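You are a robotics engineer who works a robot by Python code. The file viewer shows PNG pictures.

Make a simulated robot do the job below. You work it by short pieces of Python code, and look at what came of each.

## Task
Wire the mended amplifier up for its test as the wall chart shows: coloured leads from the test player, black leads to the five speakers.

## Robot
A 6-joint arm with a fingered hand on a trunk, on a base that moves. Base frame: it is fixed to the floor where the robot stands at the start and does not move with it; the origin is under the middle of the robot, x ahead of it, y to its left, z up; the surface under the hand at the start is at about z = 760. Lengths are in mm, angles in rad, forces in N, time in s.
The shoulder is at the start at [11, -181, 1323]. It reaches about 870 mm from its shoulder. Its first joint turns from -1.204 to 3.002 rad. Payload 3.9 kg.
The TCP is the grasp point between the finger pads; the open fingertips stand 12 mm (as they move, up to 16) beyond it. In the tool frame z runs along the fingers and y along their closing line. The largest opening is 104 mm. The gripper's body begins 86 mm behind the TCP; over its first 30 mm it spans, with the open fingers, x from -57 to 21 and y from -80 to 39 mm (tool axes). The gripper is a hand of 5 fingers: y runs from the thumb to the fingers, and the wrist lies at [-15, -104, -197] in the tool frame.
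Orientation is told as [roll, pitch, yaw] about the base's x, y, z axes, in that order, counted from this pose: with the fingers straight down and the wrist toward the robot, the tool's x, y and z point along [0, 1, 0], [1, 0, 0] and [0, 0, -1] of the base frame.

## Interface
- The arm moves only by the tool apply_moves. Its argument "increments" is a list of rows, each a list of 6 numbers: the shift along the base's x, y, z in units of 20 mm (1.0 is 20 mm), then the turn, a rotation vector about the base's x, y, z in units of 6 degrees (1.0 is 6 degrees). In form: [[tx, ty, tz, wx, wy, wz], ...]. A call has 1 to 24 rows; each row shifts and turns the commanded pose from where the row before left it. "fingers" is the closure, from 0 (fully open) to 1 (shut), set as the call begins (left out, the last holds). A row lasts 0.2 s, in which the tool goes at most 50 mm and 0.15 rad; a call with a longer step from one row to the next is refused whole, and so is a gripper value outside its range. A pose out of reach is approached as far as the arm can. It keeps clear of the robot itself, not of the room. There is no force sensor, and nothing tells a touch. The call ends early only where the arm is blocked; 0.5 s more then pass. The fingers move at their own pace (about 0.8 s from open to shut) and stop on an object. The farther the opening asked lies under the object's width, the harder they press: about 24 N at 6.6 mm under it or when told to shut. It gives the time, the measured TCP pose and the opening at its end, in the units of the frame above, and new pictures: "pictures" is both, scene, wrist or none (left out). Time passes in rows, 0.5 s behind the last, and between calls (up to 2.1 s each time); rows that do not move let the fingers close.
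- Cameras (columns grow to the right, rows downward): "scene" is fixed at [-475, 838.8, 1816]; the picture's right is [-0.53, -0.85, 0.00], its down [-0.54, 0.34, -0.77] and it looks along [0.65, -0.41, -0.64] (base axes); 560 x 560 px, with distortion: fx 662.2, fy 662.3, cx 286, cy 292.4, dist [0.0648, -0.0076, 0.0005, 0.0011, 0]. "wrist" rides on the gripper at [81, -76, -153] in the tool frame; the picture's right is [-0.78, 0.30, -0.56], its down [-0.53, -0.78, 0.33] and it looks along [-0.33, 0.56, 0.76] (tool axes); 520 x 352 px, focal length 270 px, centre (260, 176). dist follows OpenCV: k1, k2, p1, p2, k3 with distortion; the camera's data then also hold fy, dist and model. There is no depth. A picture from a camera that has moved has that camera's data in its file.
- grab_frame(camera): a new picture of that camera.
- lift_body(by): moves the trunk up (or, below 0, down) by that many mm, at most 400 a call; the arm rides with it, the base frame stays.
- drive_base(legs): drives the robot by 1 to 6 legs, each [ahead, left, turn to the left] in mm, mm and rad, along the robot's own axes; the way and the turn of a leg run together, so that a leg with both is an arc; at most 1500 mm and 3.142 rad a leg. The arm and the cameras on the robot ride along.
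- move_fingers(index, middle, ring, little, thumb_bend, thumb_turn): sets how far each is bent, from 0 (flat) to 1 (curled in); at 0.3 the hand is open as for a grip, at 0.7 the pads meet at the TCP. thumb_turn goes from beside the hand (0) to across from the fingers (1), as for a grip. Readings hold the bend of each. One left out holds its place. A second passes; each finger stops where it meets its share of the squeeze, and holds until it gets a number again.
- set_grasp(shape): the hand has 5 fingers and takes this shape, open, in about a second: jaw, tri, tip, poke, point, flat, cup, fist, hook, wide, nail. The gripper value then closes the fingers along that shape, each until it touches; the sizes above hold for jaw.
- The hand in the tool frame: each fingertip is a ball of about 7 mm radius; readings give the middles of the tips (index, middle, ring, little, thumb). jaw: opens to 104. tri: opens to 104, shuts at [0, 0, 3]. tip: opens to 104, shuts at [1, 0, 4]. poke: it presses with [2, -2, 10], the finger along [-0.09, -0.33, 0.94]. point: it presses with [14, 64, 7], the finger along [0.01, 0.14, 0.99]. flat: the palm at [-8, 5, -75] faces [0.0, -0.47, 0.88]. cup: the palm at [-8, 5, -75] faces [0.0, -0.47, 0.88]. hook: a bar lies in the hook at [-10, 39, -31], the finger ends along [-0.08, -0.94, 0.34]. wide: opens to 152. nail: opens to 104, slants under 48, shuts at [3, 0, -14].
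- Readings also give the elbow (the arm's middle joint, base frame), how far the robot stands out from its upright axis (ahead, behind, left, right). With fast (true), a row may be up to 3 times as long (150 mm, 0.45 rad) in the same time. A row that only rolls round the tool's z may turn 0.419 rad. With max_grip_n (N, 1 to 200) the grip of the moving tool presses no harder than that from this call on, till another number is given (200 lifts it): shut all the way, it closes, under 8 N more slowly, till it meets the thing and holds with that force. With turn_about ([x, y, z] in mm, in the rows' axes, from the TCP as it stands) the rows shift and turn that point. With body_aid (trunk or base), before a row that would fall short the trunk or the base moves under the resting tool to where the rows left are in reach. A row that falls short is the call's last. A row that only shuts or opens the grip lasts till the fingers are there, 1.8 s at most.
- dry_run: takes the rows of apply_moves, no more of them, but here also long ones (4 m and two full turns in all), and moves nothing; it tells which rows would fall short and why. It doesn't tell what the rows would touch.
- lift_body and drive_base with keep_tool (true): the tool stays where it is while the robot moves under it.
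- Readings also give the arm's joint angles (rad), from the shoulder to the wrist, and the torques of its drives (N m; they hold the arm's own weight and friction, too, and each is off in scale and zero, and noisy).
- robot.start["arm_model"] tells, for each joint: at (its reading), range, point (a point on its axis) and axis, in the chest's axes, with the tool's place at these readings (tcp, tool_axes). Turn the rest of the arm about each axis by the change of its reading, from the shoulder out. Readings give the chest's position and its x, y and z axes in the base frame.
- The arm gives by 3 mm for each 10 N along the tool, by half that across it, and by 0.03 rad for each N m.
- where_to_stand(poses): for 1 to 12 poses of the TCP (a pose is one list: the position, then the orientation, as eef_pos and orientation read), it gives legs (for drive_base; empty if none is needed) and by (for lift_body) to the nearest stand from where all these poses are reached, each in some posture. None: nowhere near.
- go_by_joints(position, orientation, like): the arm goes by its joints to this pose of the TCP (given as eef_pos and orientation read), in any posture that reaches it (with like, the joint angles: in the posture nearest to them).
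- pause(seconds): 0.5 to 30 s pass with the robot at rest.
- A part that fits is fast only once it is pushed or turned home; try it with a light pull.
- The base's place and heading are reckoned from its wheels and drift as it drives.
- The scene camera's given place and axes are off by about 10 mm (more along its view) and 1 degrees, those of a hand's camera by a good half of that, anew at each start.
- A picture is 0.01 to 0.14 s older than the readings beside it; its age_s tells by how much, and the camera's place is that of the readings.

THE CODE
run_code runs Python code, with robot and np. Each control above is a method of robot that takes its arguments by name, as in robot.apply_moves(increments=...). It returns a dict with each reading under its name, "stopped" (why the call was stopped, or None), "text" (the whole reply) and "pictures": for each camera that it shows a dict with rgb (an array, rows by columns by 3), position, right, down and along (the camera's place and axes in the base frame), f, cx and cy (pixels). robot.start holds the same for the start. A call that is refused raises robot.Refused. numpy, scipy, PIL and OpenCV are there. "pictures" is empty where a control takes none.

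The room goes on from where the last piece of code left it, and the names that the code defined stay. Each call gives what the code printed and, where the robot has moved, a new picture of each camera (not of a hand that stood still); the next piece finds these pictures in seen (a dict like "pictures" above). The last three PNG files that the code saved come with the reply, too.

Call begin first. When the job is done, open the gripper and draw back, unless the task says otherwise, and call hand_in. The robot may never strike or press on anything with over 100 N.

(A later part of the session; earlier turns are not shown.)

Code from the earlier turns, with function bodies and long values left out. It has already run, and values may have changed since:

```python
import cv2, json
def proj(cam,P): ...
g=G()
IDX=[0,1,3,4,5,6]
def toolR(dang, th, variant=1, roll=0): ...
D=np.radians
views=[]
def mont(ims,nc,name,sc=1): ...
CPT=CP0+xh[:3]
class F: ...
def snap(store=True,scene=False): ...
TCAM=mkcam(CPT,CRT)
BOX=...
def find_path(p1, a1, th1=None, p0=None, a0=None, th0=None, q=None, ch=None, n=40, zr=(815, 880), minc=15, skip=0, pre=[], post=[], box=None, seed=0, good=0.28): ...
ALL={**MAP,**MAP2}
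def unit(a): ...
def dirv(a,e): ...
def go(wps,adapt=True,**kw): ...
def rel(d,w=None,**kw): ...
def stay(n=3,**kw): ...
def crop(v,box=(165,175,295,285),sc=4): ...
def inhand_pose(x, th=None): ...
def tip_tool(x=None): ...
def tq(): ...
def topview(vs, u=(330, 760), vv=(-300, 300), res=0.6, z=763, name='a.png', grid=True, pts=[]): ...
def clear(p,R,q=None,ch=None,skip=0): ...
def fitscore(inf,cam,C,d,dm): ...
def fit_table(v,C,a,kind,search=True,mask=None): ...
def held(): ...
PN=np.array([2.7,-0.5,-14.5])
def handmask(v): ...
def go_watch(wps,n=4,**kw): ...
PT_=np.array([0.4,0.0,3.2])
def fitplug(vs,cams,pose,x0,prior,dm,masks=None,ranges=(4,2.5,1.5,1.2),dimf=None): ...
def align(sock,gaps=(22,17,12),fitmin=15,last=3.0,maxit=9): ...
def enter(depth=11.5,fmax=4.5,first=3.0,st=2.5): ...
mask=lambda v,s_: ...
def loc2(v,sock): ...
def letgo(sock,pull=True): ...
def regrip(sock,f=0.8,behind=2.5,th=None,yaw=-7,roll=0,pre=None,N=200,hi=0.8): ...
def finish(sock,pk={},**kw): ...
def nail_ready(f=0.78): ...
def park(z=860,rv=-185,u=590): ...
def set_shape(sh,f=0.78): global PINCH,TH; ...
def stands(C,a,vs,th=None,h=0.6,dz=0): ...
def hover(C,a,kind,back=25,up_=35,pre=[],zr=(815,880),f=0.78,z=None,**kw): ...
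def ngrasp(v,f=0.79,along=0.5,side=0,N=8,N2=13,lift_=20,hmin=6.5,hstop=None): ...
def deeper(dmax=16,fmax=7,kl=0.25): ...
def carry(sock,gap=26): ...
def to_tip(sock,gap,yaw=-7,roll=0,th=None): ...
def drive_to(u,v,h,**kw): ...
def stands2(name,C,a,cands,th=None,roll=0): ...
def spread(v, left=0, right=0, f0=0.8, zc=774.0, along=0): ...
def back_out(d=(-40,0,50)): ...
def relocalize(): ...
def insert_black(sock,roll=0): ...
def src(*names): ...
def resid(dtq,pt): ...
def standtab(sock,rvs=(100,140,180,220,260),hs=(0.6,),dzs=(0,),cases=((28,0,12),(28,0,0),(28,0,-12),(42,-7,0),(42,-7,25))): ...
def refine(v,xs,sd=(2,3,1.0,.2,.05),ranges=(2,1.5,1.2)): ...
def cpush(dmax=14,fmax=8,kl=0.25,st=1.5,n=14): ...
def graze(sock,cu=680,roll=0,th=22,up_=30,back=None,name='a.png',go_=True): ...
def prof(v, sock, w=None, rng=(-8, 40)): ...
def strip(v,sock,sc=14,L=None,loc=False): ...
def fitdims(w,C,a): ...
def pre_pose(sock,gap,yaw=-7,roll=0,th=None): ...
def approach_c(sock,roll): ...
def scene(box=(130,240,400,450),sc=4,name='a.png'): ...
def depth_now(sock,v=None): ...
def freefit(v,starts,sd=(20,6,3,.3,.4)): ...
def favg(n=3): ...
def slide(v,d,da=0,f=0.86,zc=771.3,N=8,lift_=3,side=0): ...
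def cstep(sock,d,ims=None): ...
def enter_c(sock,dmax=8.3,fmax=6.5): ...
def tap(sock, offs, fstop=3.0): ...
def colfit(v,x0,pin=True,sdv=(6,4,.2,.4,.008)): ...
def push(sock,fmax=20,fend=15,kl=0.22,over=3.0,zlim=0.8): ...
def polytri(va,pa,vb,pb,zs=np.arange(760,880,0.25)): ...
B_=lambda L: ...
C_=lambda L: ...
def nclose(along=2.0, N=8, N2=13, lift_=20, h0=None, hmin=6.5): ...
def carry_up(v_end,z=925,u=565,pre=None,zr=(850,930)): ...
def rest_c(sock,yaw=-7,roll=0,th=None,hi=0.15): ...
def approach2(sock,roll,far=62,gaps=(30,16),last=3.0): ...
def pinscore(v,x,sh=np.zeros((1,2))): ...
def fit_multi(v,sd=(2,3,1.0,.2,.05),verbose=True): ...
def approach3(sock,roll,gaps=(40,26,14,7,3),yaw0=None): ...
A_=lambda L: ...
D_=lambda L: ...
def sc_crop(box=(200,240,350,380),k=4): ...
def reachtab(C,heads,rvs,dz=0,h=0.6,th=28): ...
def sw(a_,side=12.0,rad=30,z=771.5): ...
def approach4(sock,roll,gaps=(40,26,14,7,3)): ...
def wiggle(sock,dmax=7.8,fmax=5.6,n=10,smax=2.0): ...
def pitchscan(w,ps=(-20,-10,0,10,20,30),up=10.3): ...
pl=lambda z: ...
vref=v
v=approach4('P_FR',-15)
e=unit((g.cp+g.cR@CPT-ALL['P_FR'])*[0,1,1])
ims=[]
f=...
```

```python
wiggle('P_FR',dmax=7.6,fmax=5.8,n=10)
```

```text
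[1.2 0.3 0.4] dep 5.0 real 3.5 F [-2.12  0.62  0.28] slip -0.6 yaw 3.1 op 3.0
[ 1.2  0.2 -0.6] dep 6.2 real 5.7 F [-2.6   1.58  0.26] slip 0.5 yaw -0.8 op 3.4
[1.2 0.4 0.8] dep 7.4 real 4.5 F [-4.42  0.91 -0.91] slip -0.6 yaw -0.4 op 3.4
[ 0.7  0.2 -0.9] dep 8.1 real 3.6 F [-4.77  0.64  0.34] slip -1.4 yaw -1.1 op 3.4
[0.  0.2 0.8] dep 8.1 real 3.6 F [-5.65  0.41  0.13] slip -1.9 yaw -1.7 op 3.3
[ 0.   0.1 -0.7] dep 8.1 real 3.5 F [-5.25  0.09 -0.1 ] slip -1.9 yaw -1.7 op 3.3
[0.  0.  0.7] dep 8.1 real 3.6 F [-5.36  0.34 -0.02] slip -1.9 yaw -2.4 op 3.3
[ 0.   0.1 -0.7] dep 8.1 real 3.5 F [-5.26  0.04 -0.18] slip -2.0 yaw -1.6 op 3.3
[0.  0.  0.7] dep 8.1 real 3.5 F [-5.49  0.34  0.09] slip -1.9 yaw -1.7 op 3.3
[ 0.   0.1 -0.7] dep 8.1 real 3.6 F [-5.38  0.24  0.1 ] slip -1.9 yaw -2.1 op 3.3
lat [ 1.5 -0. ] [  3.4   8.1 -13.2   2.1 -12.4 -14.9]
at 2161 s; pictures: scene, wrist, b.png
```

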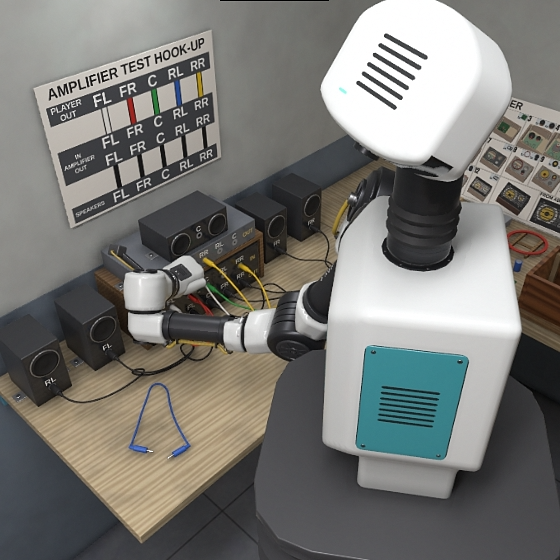

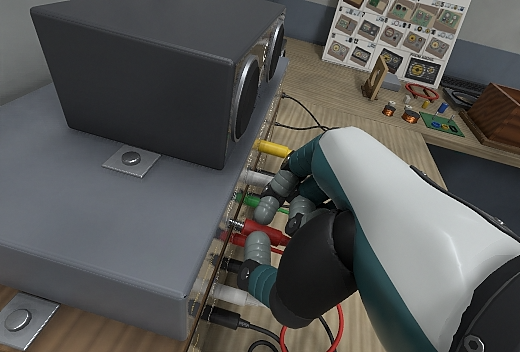

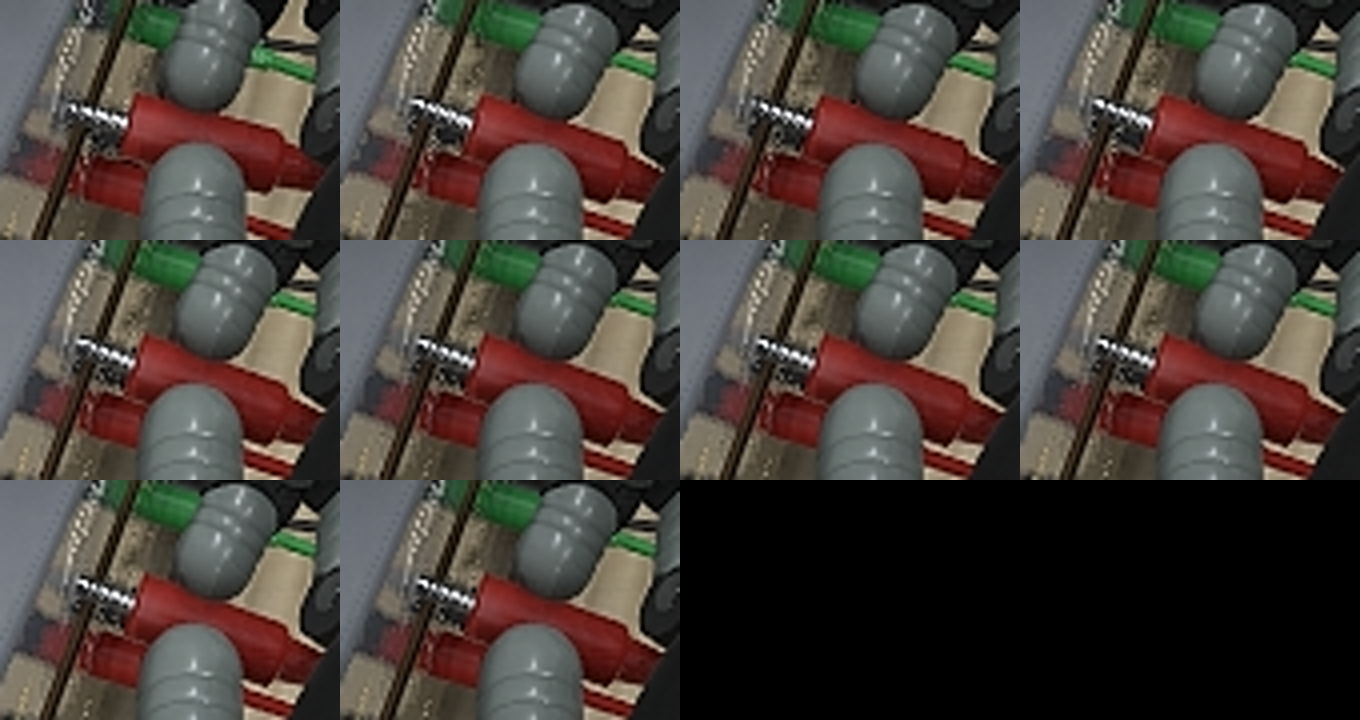

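```python
def mis(sock,w=None):
    t,x,w=depth_now(sock,w);C,d=inhand_pose(x);S=ALL[sock];e=unit((w['p']+w['R']@CPT-S)*[0,1,1]);n=np.cross([1,0,0],e);dd=w['R']@d;Cw=w['p']+w['R']@C-S
    pin=w['p']+w['R']@((w['tips'][0]+w['tips'][4])/2)-S
    print('  apparent angle %.1f, centre off %.2f tip off %.2f | pinch'%(np.degrees(dd@n),Cw@n,t@n),pin,'n',n);return dd@n,Cw@n,t@n,n,e
an,co,to_,n_,e_=mis('P_FR');ims=[]
f,r=cstep('P_FR',np.array([-0.8,0,0])+n_*np.clip(an*24,-2,2),ims);an,co,to_,n_,e_=mis('P_FR',views[-1])
mont(ims,4,'b.png')
```

```text
apparent angle 3.5, centre off -2.76 tip off -1.13 | pinch [-21.29   1.36   1.67] n [ 0.   -0.78  0.62]
[-0.8 -1.1  0.9] dep 7.3 real 3.5 F [-3.76  1.53  0.17] slip -2.0 yaw -1.5 op 3.2
  apparent angle 3.0, centre off -2.50 tip off -1.09 | pinch [-21.34   1.1    1.9 ] n [ 0.   -0.78  0.62]
at 2162 s; pictures: scene, wrist, b.png
```

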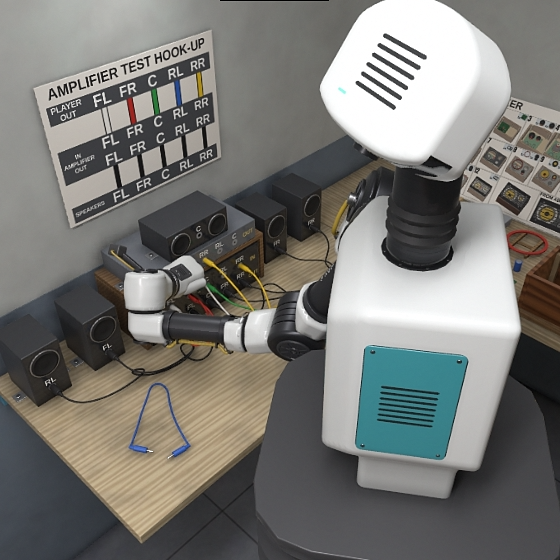

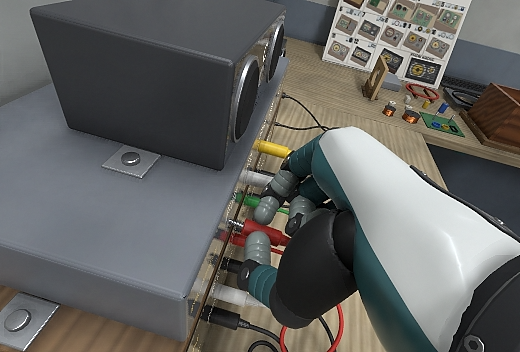

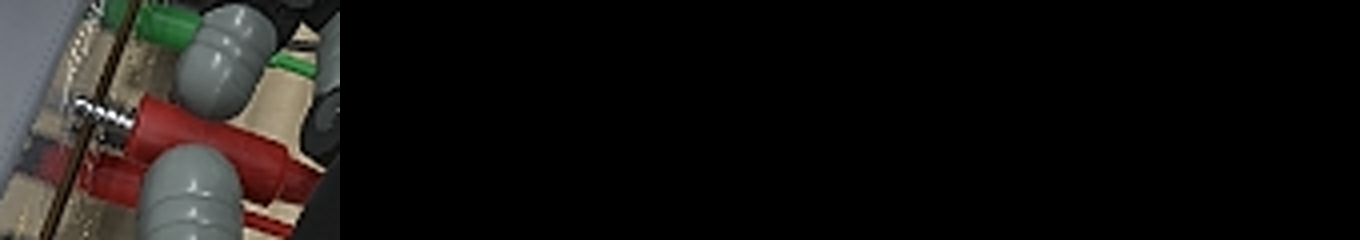

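```python
ims=[]
for i in range(2):
    f,r=cstep('P_FR',(0,-0.5,1.2),ims);an,co,to_,n_,e_=mis('P_FR',views[-1])
mont(ims,4,'b.png')
```

```text
[ 0.  -0.5  1.2] dep 7.3 real 3.3 F [-3.77  1.84 -0.86] slip -1.9 yaw -2.4 op 3.2
  apparent angle 3.8, centre off -0.60 tip off 1.15 | pinch [-20.6    1.     3.25] n [ 0.   -0.79  0.61]
[ 0.  -0.5  1.2] dep 7.3 real 3.3 F [-3.17  1.72 -1.2 ] slip -2.0 yaw 1.9 op 2.9
  apparent angle -0.2, centre off -0.46 tip off -0.55 | pinch [-20.63   0.9    3.75] n [ 0.   -0.79  0.61]
at 2164 s; pictures: scene, wrist, b.png
```

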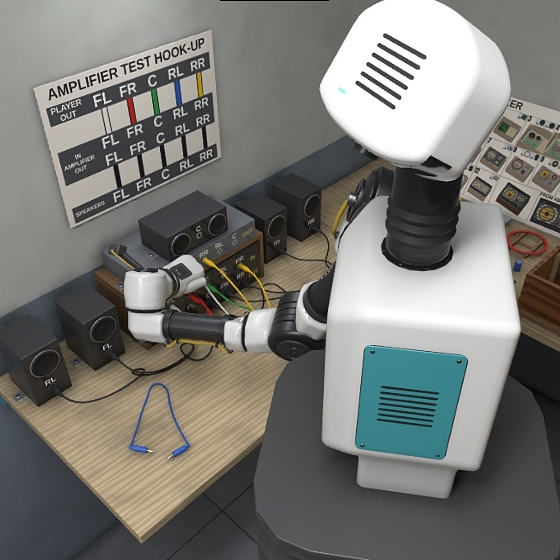

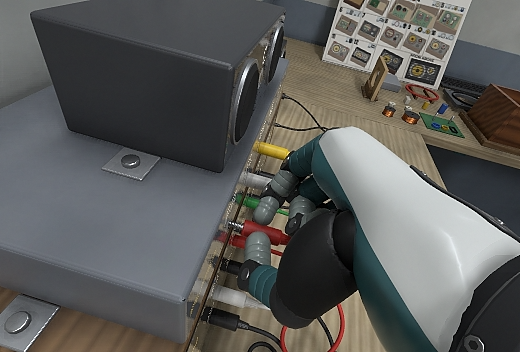

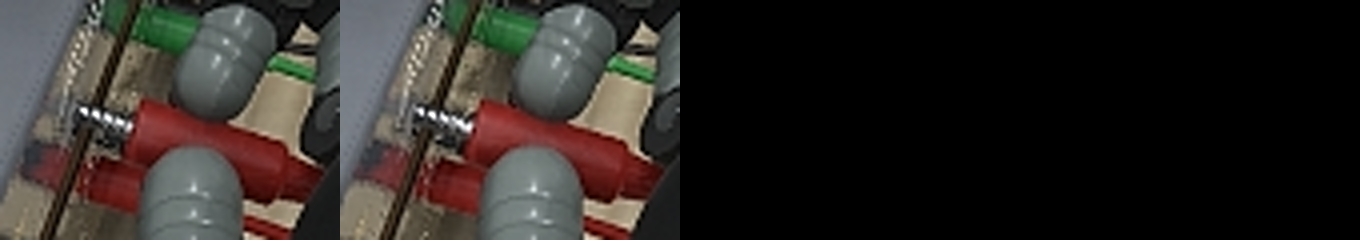

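```python
ims=[]
f,r=cstep('P_FR',(0.9,0.3,0),ims);an,co,to_,n_,e_=mis('P_FR',views[-1])
print(g.tips[[0,4]].ravel());mont(ims,4,'b.png')
```

```text
[0.9 0.3 0. ] dep 8.2 real 4.2 F [-5.24  2.21 -0.67] slip -2.3 yaw 1.0 op 2.8
  apparent angle 0.6, centre off 0.59 tip off 0.85 | pinch [-19.81  -0.05   4.22] n [ 0.   -0.79  0.61]
[  4.6   6.3 -12.8   1.7 -11.7 -14.4]
at 2165 s; pictures: scene, wrist, b.png
```

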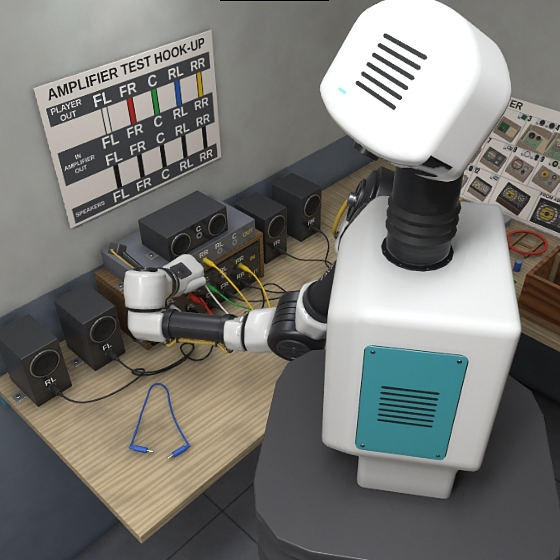

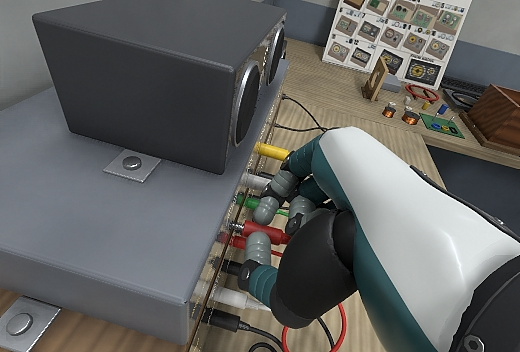

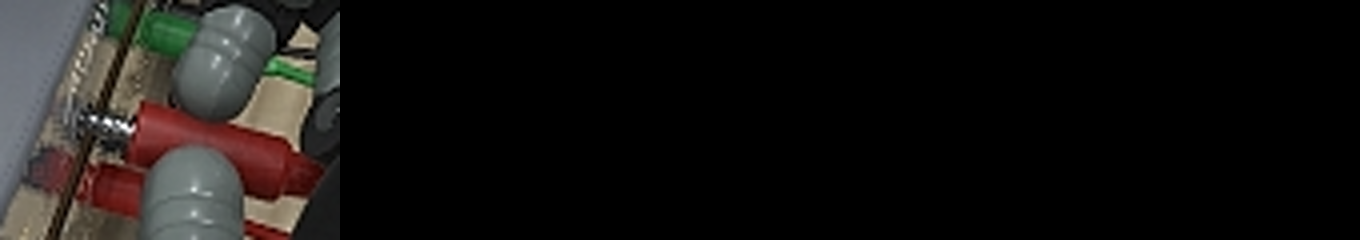

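```python
ims=[]
f,r=cstep('P_FR',(0,1.2,0.4),ims);an,co,to_,n_,e_=mis('P_FR',views[-1])
print(g.tips[[0,4]].ravel());mont(ims,4,'b.png')
```

```text
[0.  1.2 0.4] dep 8.2 real 4.4 F [-2.94 -0.08 -1.24] slip -2.2 yaw 0.5 op 2.8
  apparent angle 1.1, centre off 1.53 tip off 2.07 | pinch [-19.64   0.13   5.7 ] n [ 0.   -0.8   0.61]
[  4.6   6.3 -12.8   1.7 -11.7 -14.4]
at 2165 s; pictures: scene, wrist, b.png
```

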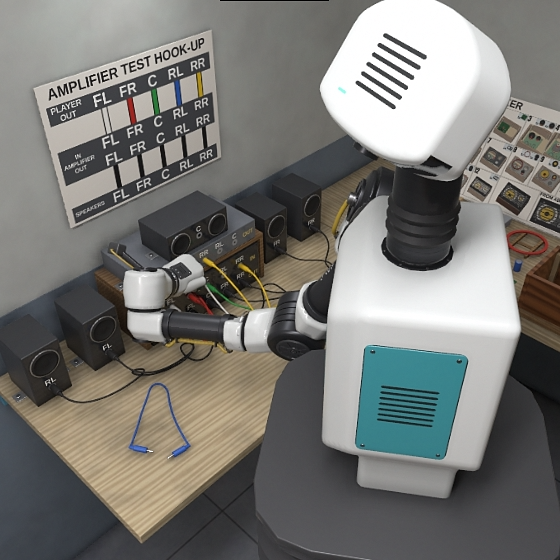

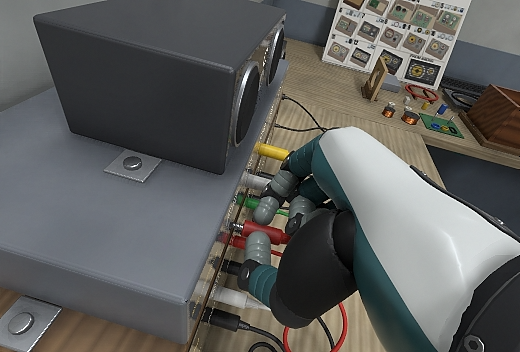

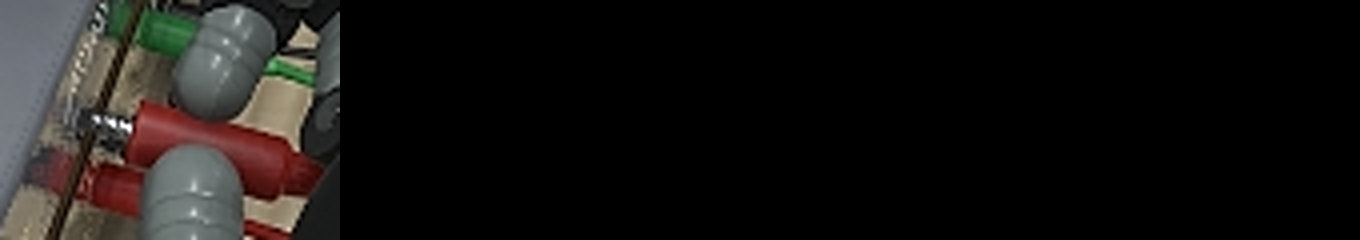

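```python
ims=[]
for d_ in [(0.9,0.1,-0.4),(0.8,0,0)]:
    f,r=cstep('P_FR',d_,ims);an,co,to_,n_,e_=mis('P_FR',views[-1])
    if -f[0]>4.8: break
print(g.tips[[0,4]].ravel());mont(ims,4,'b.png')
```

```text
[ 0.9  0.1 -0.4] dep 9.1 real 8.7 F [-5.19  1.07 -0.43] slip 2.0 yaw 2.9 op 2.8
  apparent angle -1.0, centre off -0.23 tip off -0.70 | pinch [-19.55   1.08   4.65] n [ 0.   -0.79  0.61]
[  4.6   6.3 -12.8   1.7 -11.7 -14.4]
at 2166 s; pictures: scene, wrist, b.png
```

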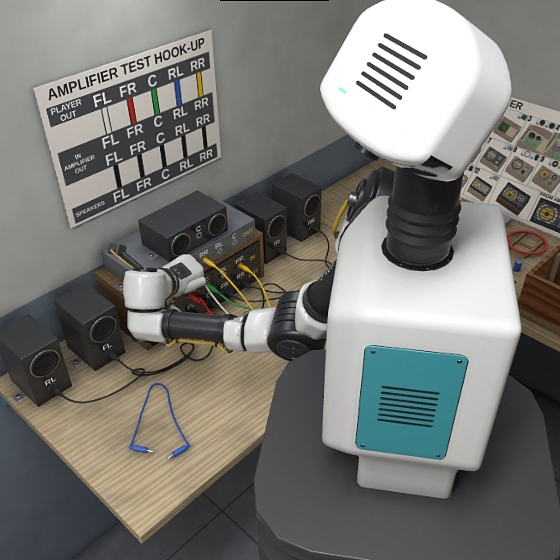

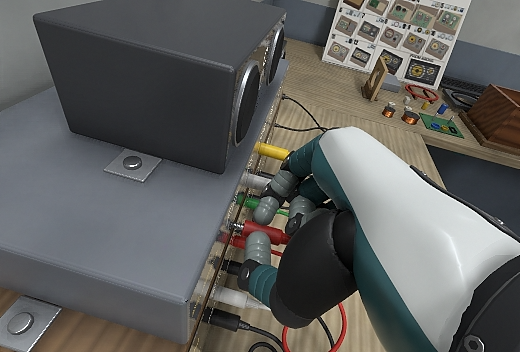

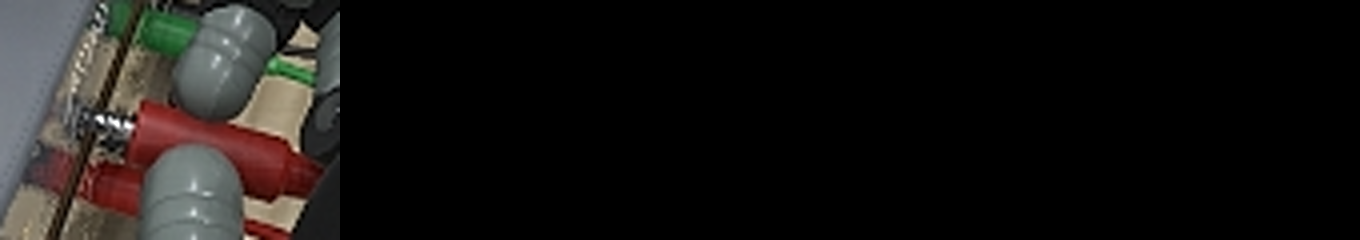

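```python
g.ih0[0]=-6.0
def dnow(sock,w=None):
    w=w or snap();x0=g.ih.copy();x0[0]=g.xs0;M=handmask(w).astype(np.uint8)
    a,b=proj(TCAM,[inhand_pose(x0)[0]+inhand_pose(x0)[1]*16,tip_tool(x0)+inhand_pose(x0)[1]*5]);cv2.line(M,tuple(np.round(a).astype(int)),tuple(np.round(b).astype(int)),1,9);best=None
    for s in (0,-1.2):
        xs=x0.copy();xs[0]+=s
        x,inf=fitplug([w],[TCAM],inhand_pose,xs,lambda x:(x-x0)/(1.5,3,.2,.2,.008),g.dm,[M>0],ranges=(1.5,1.2));sc=fitscore(inf,TCAM,*inhand_pose(x),g.dm)
        if best is None or sc>best[0]: best=(sc,x)
    x=best[1];g.xs0=x[0];w['x']=x;return w['p']+w['R']@tip_tool(x)-ALL[sock],x,w
def cs2(sock,d,ims):
    rel(d,tol=10,rtol=4);g.dep+=d[0];g.f=f=favg(2);t,x,w=dnow(sock);pin=w['p']+w['R']@((w['tips'][0]+w['tips'][4])/2)-ALL[sock]
    print(np.round(d,1),'dep %.1f real %.1f'%(g.dep,t[0]),'F',f,'along %.1f'%x[0],'yaw %.1f'%np.degrees(x[3]),'op',g.r['opening'],'pinch',pin);ims.append(crop(w,(210,195,295,255),4));return f,t[0]
g.xs0=-6.2;ims=[]
for d_ in [(0,0.7,0.9),(0,0.6,-0.9),(0,-0.7,-0.9),(0,-0.6,0.9)]:
    f,r=cs2('P_FR',d_,ims)
    if r>5.6 or g.r['opening']<2.0: break
mont(ims,4,'b.png')
```

```text
[0.  0.7 0.9] dep 9.1 real 6.3 F [-3.27  1.08 -0.67] along -6.0 yaw 0.5 op 2.6 pinch [-17.57   1.24   6.16]
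at 2167 s; pictures: scene, wrist, b.png
```

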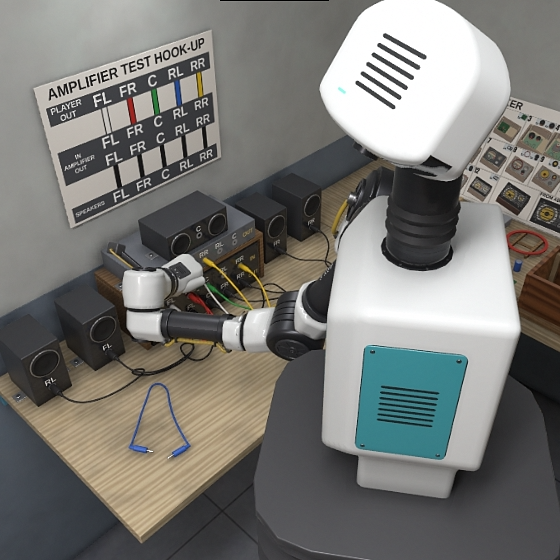

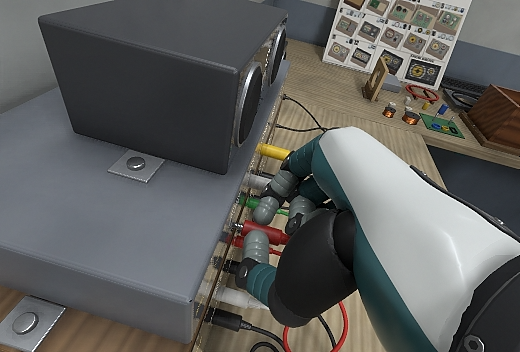

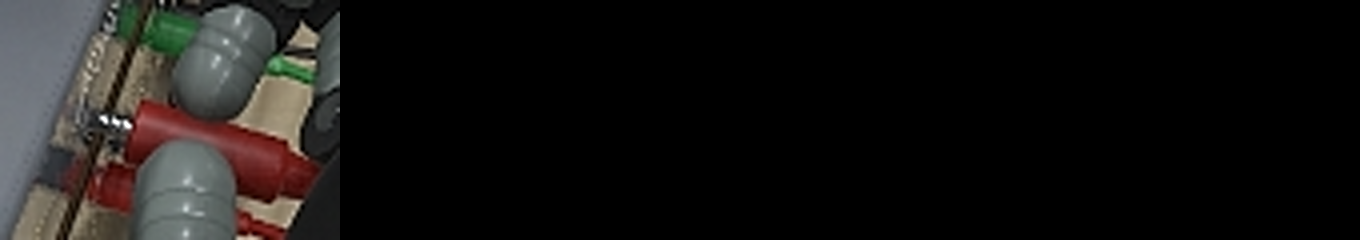

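```python
ims=[]
for d_ in [(0.9,0.2,0),(0.7,0,-0.4),(0.6,0,0.4)]:
    f,r=cs2('P_FR',d_,ims)
    if r>7.6 or g.r['opening']<1.8 or -f[0]>5.6: break
mont(ims,4,'b.png')
```

```text
[0.9 0.2 0. ] dep 10.0 real 6.4 F [-3.01  0.87 -0.7 ] along -5.9 yaw 0.9 op 2.6 pinch [-17.56   1.29   6.16]
[ 0.7  0.  -0.4] dep 10.7 real 7.0 F [-4.24 -0.09 -0.74] along -6.0 yaw 1.6 op 2.6 pinch [-16.9    1.53   4.94]
[0.6 0.  0.4] dep 11.3 real 7.1 F [-4.72  0.91 -0.73] along -5.9 yaw 2.5 op 2.6 pinch [-16.83   1.53   5.32]
at 2169 s; pictures: scene, wrist, b.png
```

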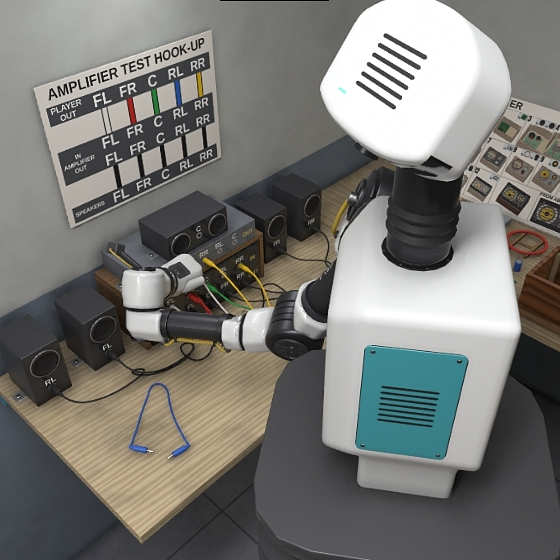

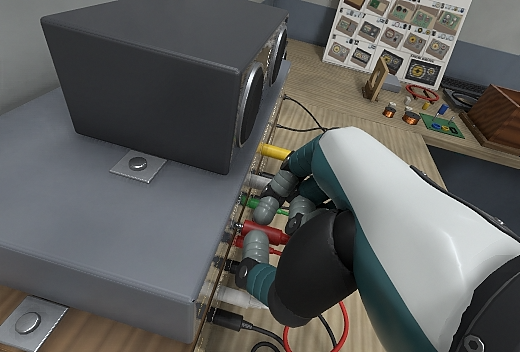

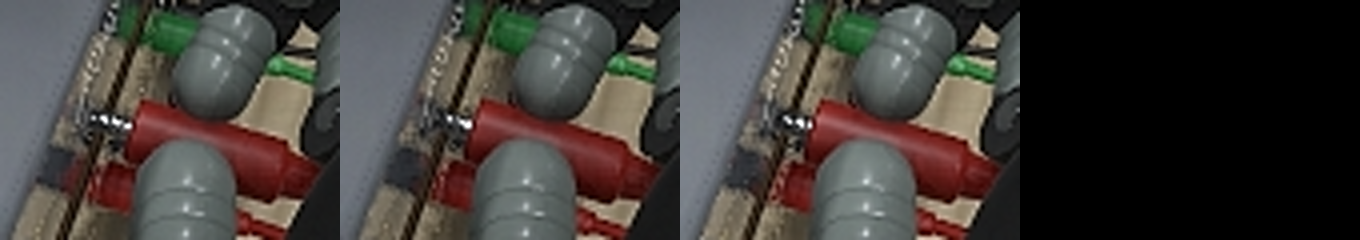

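```python
ims=[]
for d_ in [(0.5,0.4,-0.5),(0.5,0,0.5)]:
    f,r=cs2('P_FR',d_,ims)
    if r>7.7 or g.r['opening']<1.8 or -f[0]>6: break
mont(ims,4,'b.png')
```

```text
[ 0.5  0.4 -0.5] dep 11.8 real 7.2 F [-5.79 -0.09 -0.61] along -6.2 yaw -0.7 op 2.6 pinch [-16.48   1.74   5.04]
[0.5 0.  0.5] dep 12.3 real 7.7 F [-5.02 -0.14 -0.3 ] along -6.2 yaw 2.0 op 2.6 pinch [-16.33   1.41   5.58]
at 2171 s; pictures: scene, wrist, b.png
```

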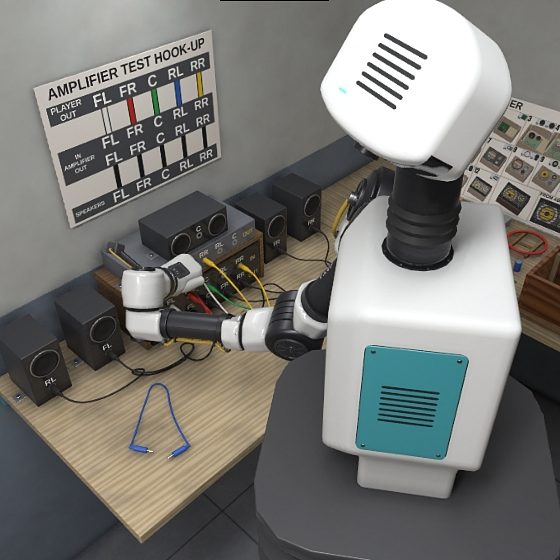

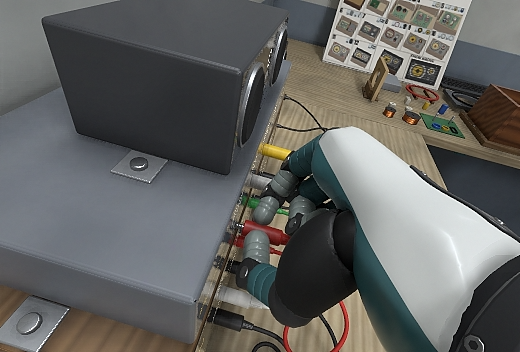

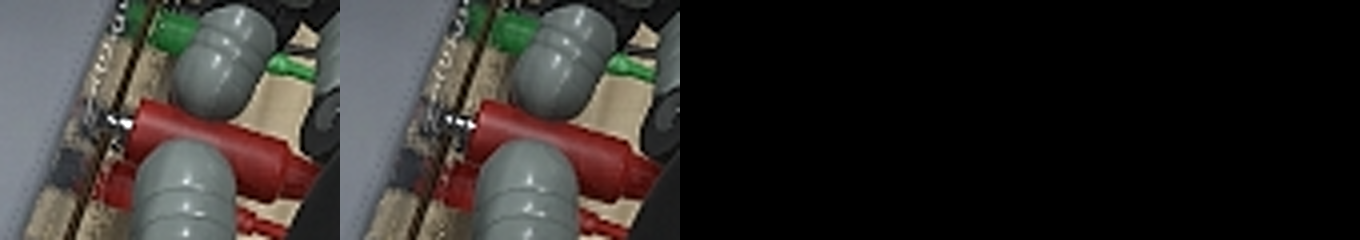

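```python
x=rest_c('P_FR')
```

```text
gap 6.2 yaw 0.7 pitch 2.1 [-0.    0.21 -0.01] score 58 next best 54 at 3.8
 before closing, error [0.26 0.83 0.25]
 regrip sep 20.3 [  1.8   9.9   3.3  -0.2 -10.4   1.9] [-3.27  1.18  0.73]
  push adv:moved/F 4:1.8/5N 6:2.0/8N 8:3.7/10N 10:3.6/12N 12:6.7/10N 14:6.9/12N 16:8.3/13N 18:10.9/14N 20:13.1/15N lat [1.85 0.8 ] F [-15.04   1.2    2.61] [ 0.9 10.8  3.2 -4.5 -7.2  1.2]
  pull [ 2.64 -2.09 -1.24]
 rings 2 res 0.11 dev [-0.16 -0.18 -0.2 ]
gap 0.6 yaw -0.5 pitch 0.1 [ 0.    0.52 -0.03] score 31 next best 24 at 3.2
 GAP P_FR 0.06 [-1.25  0.42] [ 0.01  0.21 -0.09]
DONE P_FR
at 2201 s; pictures: scene, wrist, c.png
```

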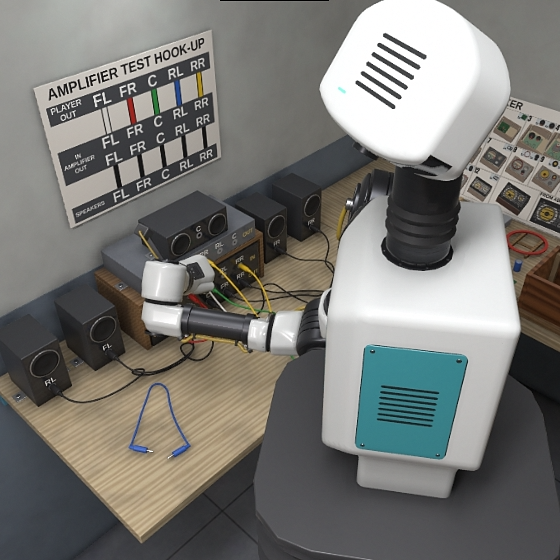

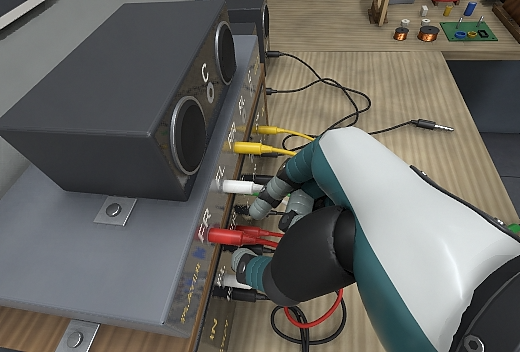

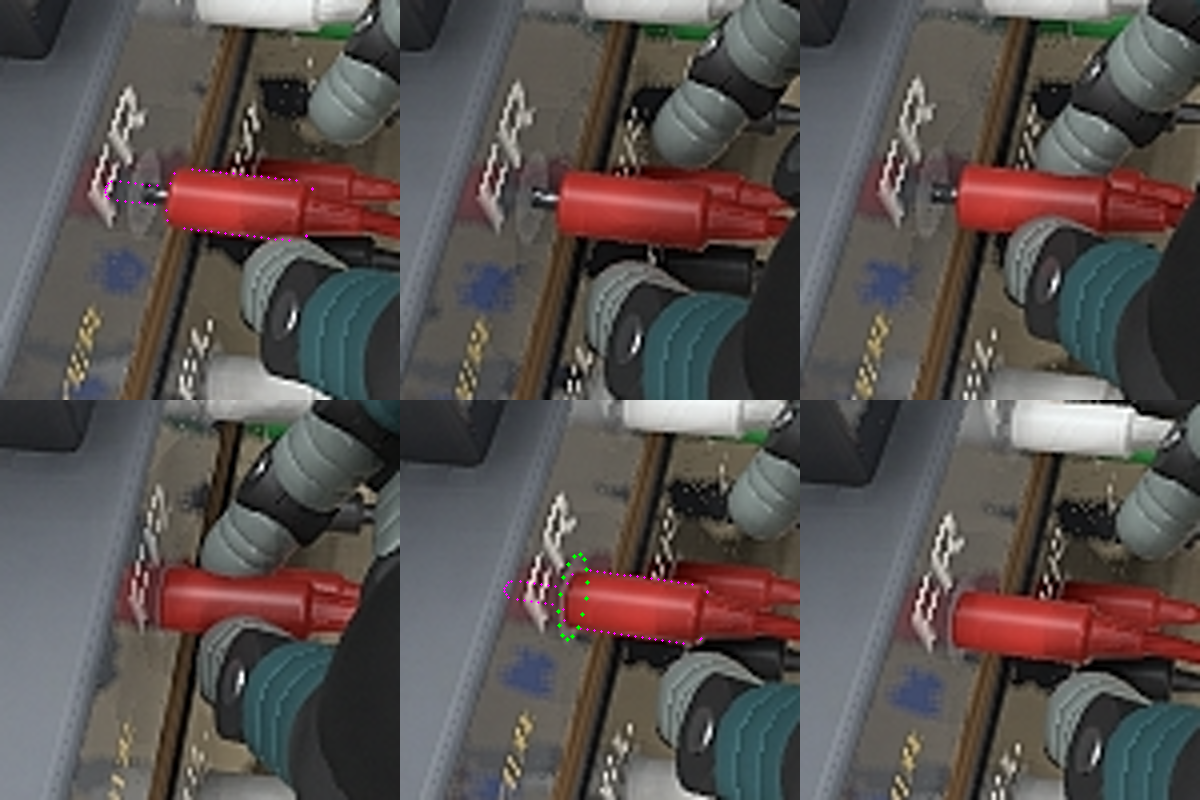

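```python
v=snap();ims=[strip(v,n,12,25.3,loc=False) for n in ('P_FR','P_FL','P_RR')]
rel([-25,0,8],hold=2);v=snap();ims+=[strip(v,n,12,25.3,loc=False) for n in ('P_FR','P_FL','P_RR')]
mont([ims[i] for i in (0,3,1,4,2,5)],2,'a.png')
```

```text
at 2202 s; pictures: scene, wrist, a.png
```

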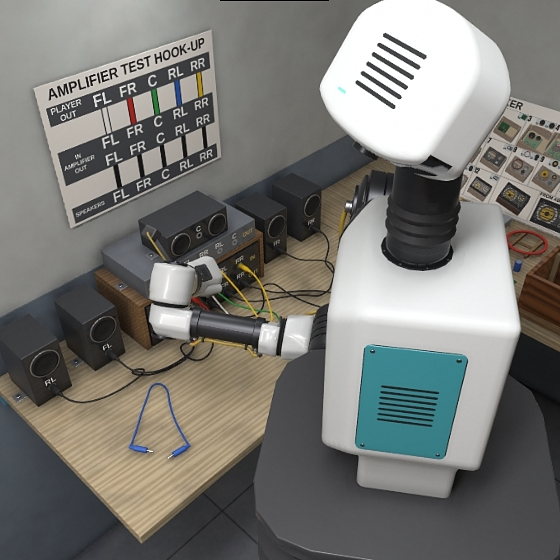

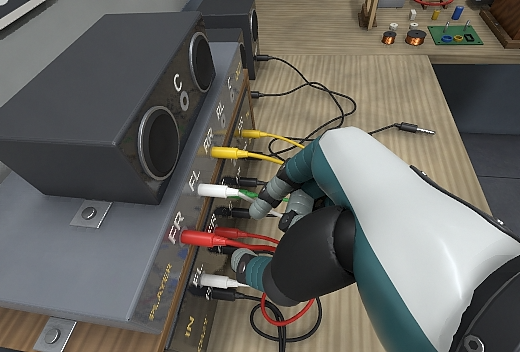

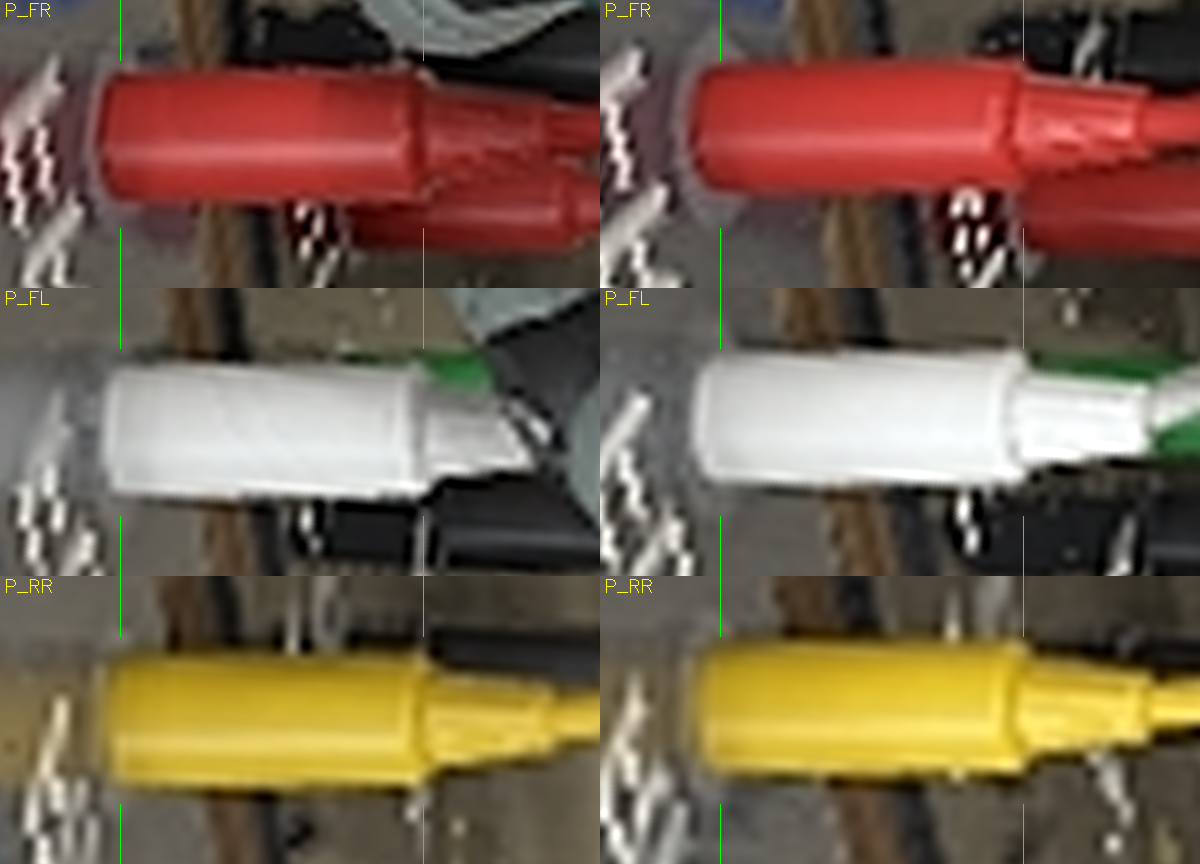

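```python
reachtab([445,515],(80,95,110,140),(-45,0,15))
for th in (36,42,50):
    o=[]
    for r_ in (-15,-8,0,8,15,22):
        R=toolR(D(-7),D(th),1,D(r_));p=ALL['IN_RL']-[16.6,0,0]-R@PT_;o.append(clear(p,R,None,None,2))
    print(th,o)
print(list(g.done),len(BOX))
for r_ in (0,10,15,20,25):
    R=toolR(0,D(28),1,D(r_));p=ALL['P_RL']-[20,0,-4]-R@PN;print(r_,clear(p,R,None,None,2))
```

```text
rv  -45 -0.07  0.05  0.16  0.32
rv    0  0.05  0.16  0.28  0.44
rv   15  0.09  0.20  0.32  0.48
36 [(0.0, 8, 22), (1.8, 8, 22), (2.2, 7, 22), (-4.3, 7, 22), (-7.7, 7, 22), (-6.8, 7, 22)]
42 [(-3.1, 7, 20), (3.1, 7, 20), (5.8, 7, 22), (-0.8, 7, 22), (-4.9, 7, 22), (-7.7, 2, 21)]
50 [(-7.4, 7, 20), (-1.5, 7, 20), (5.5, 7, 20), (2.3, 2, 21), (-3.5, 2, 21), (-8.6, 2, 21)]
['S_RR', 'S_FR', 'OUT_C', 'OUT_FR', 'OUT_RR', 'S_FL', 'OUT_FL', 'S_RL', 'OUT_RL', 'IN_FL', 'IN_FR', 'IN_C', 'IN_RR', 'P_RR', 'P_FL', 'P_FR'] 9
0 (5.1, 7, 22)
10 (9.4, 2, 1)
15 (9.4, 2, 1)
20 (9.4, 2, 1)
25 (9.4, 2, 1)
at 2202 s; pictures: none, as the robot has not moved
```

```python
back_out((-60,20,0));set_shape('nail');drive_to(15,526,0.6,keep_tool=True)
wps=find_path([470,470,850],D(110),zr=(880,940),skip=2,n=60);go(wps,hold=2,fingers=0.78);v=snap();topview([v],u=(340,660),vv=(380,660),res=0.4,z=765,name='a.png')
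```

```text
base [ 20.42 528.27   0.6 ] tcp [570.94 310.39 941.43]
path q 0.38 (88.9, 2, 24) [array([520., 390., 896.]), array([470., 470., 850.])]
at 2214 s; pictures: scene, wrist, a.png
```

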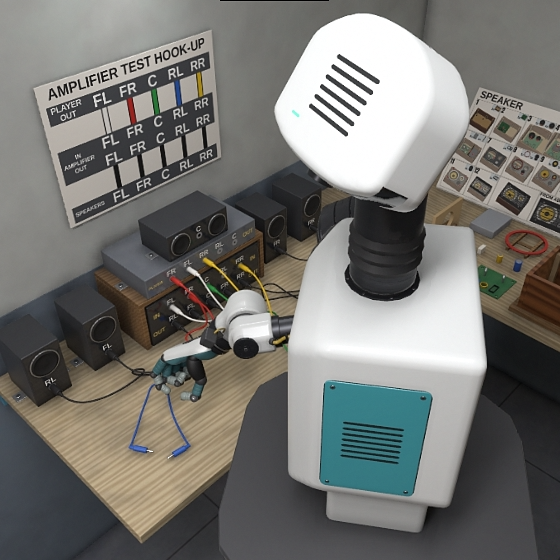

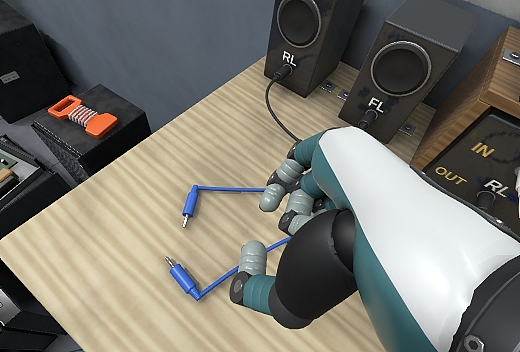

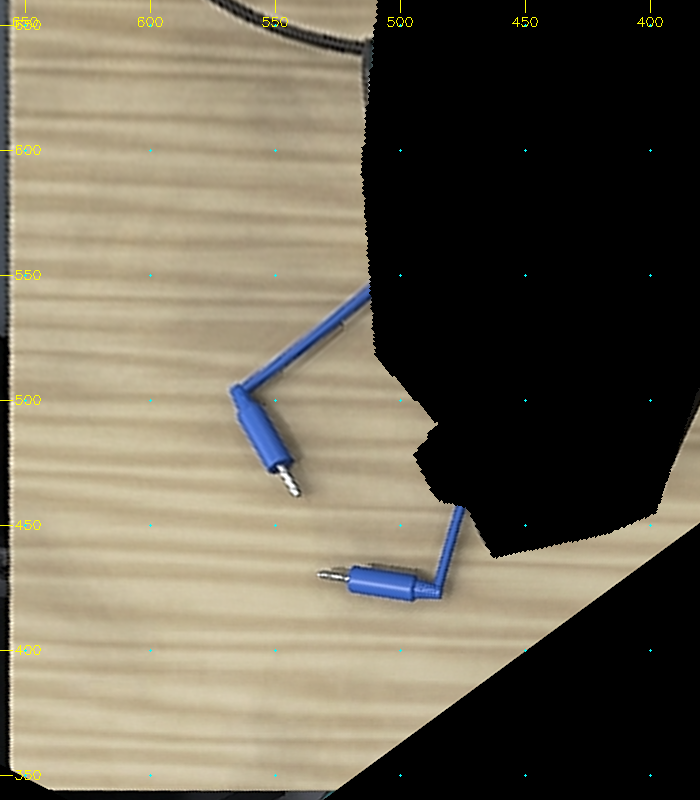

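```python
C,a=fit_table(v,np.array([427,507,765.5]),D(85),'c');v=hover(C,a,'c');print(g.q)
```

```text
table fit [426.64 506.56] 81.4 deg score 49.8
path q 0.15 (33.3, 6, 5) [array([447., 478., 831.]), array([424., 486., 811.]), array([424., 486., 786.])]
table fit [426.15 506.92] 81.4 deg score 49.0
[-0.51  0.1   0.    1.8  -0.22 -0.53  1.15]
at 2216 s; pictures: scene, wrist, a.png
```

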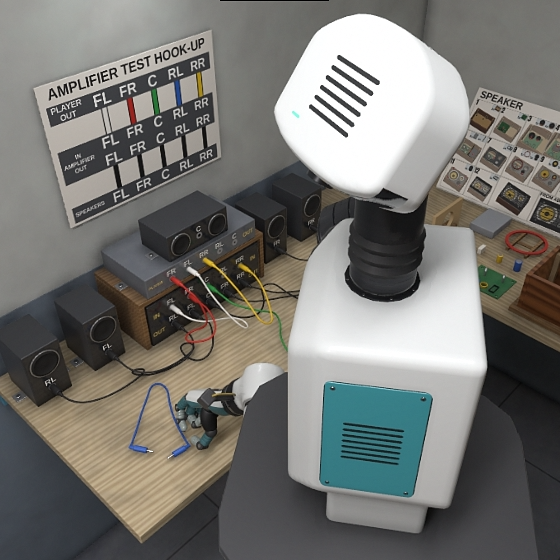

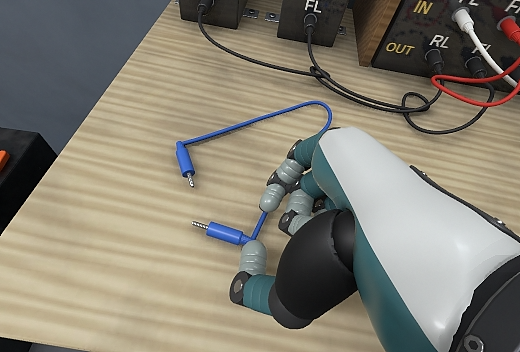

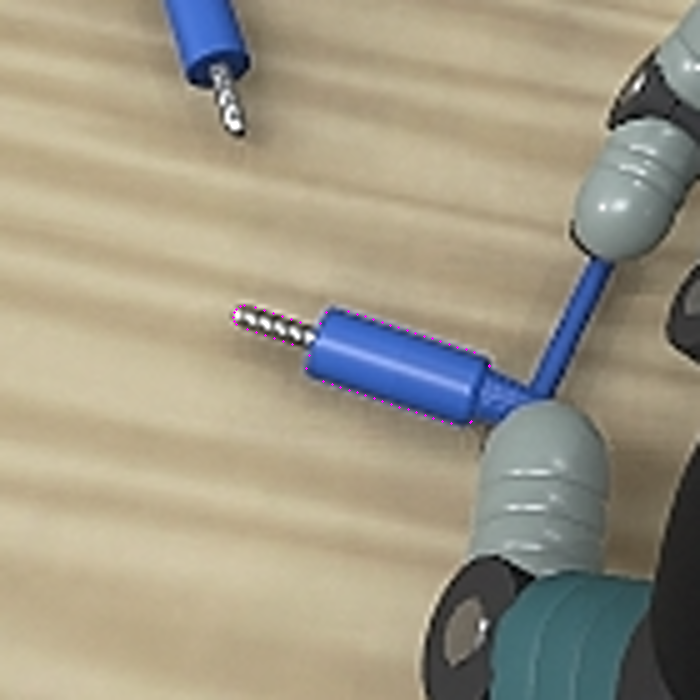

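```python
v=ngrasp(v,f=0.8,along=0.5);print(g.r['opening'],g.ih0);vref=v;xref=g.ih.copy()
```

```text
table fit [426.8  506.53] 81.0 deg score 34.2
 down 11.7/11.0/1.3N 10.3/10.4/0.2N 9.1/7.9/2.1N 7.7/7.7/2.9N
 shut [  4.1   7.2 -14.2   3.  -13.4 -15.5]
 on bench C [-2.73  1.   12.01] yaw 0.0 pitch -0.2 pinch [-3.84  3.1  14.78]
 lifted [  3.8   7.8 -13.1   2.5 -12.4 -15.2]
multi score 37.3 C [-3.44  3.46 11.93] yaw 2.7 pitch -0.5 pin 0.76
4.1 [-2.73  1.   12.01  0.   -0.  ]
at 2223 s; pictures: scene, wrist, b.png
```

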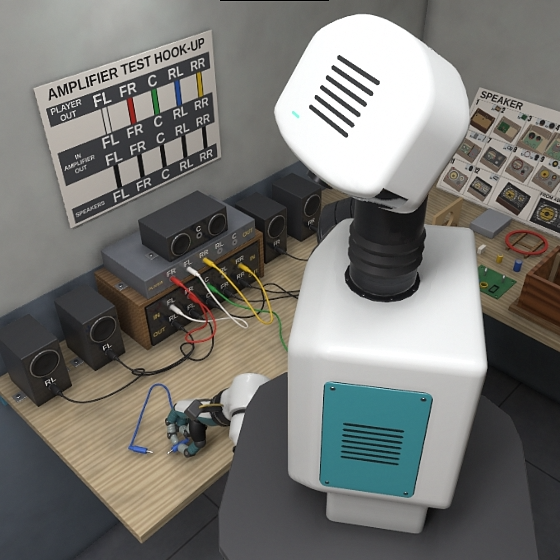

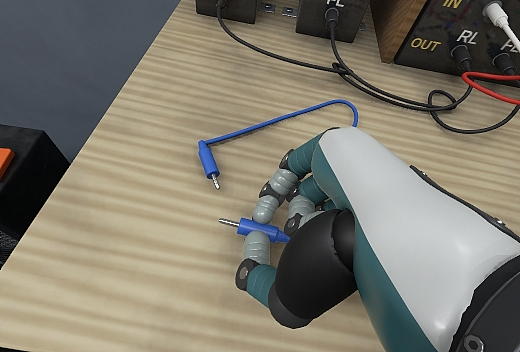

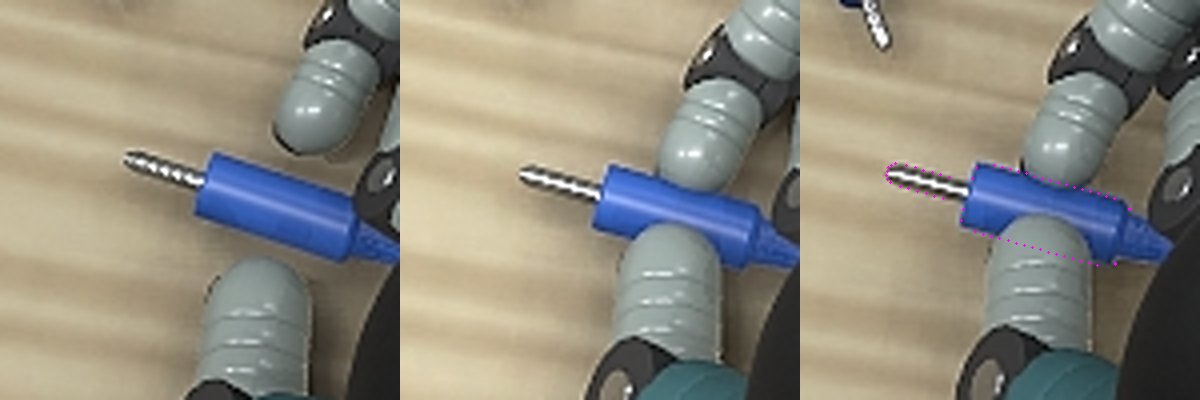

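```python
g.ih0[2]=10.6;xref=fit_multi(vref)
wps=find_path([455,360,860],D(20),pre=[(g.cp+[5,-10,35],g.cR)],skip=2,minc=12,zr=(820,870),n=60);go_watch(wps);scene((100,250,330,480),4,'a.png')
```

```text
multi score 38.8 C [-3.28  2.81 10.53] yaw 2.9 pitch -0.5 pin 0.76
path q 0.12 (39.0, 6, 5) [array([432., 499., 810.]), array([444., 430., 835.]), array([455., 360., 860.])]
    [437. 475. 816.] 71 [  3.8   7.8 -13.1   2.5 -12.4 -15.2] 4.1
    [444. 431. 835.] 51 [  3.8   7.8 -13.1   2.5 -12.4 -15.2] 4.1
    [451. 381. 852.] 30 [  3.8   7.8 -13.1   2.5 -12.4 -15.2] 4.1
    [457. 360. 860.] 20 [  3.8   7.8 -13.1   4.4 -11.6 -15.2] 4.3
at 2228 s; pictures: scene, wrist, c.png, a.png
```

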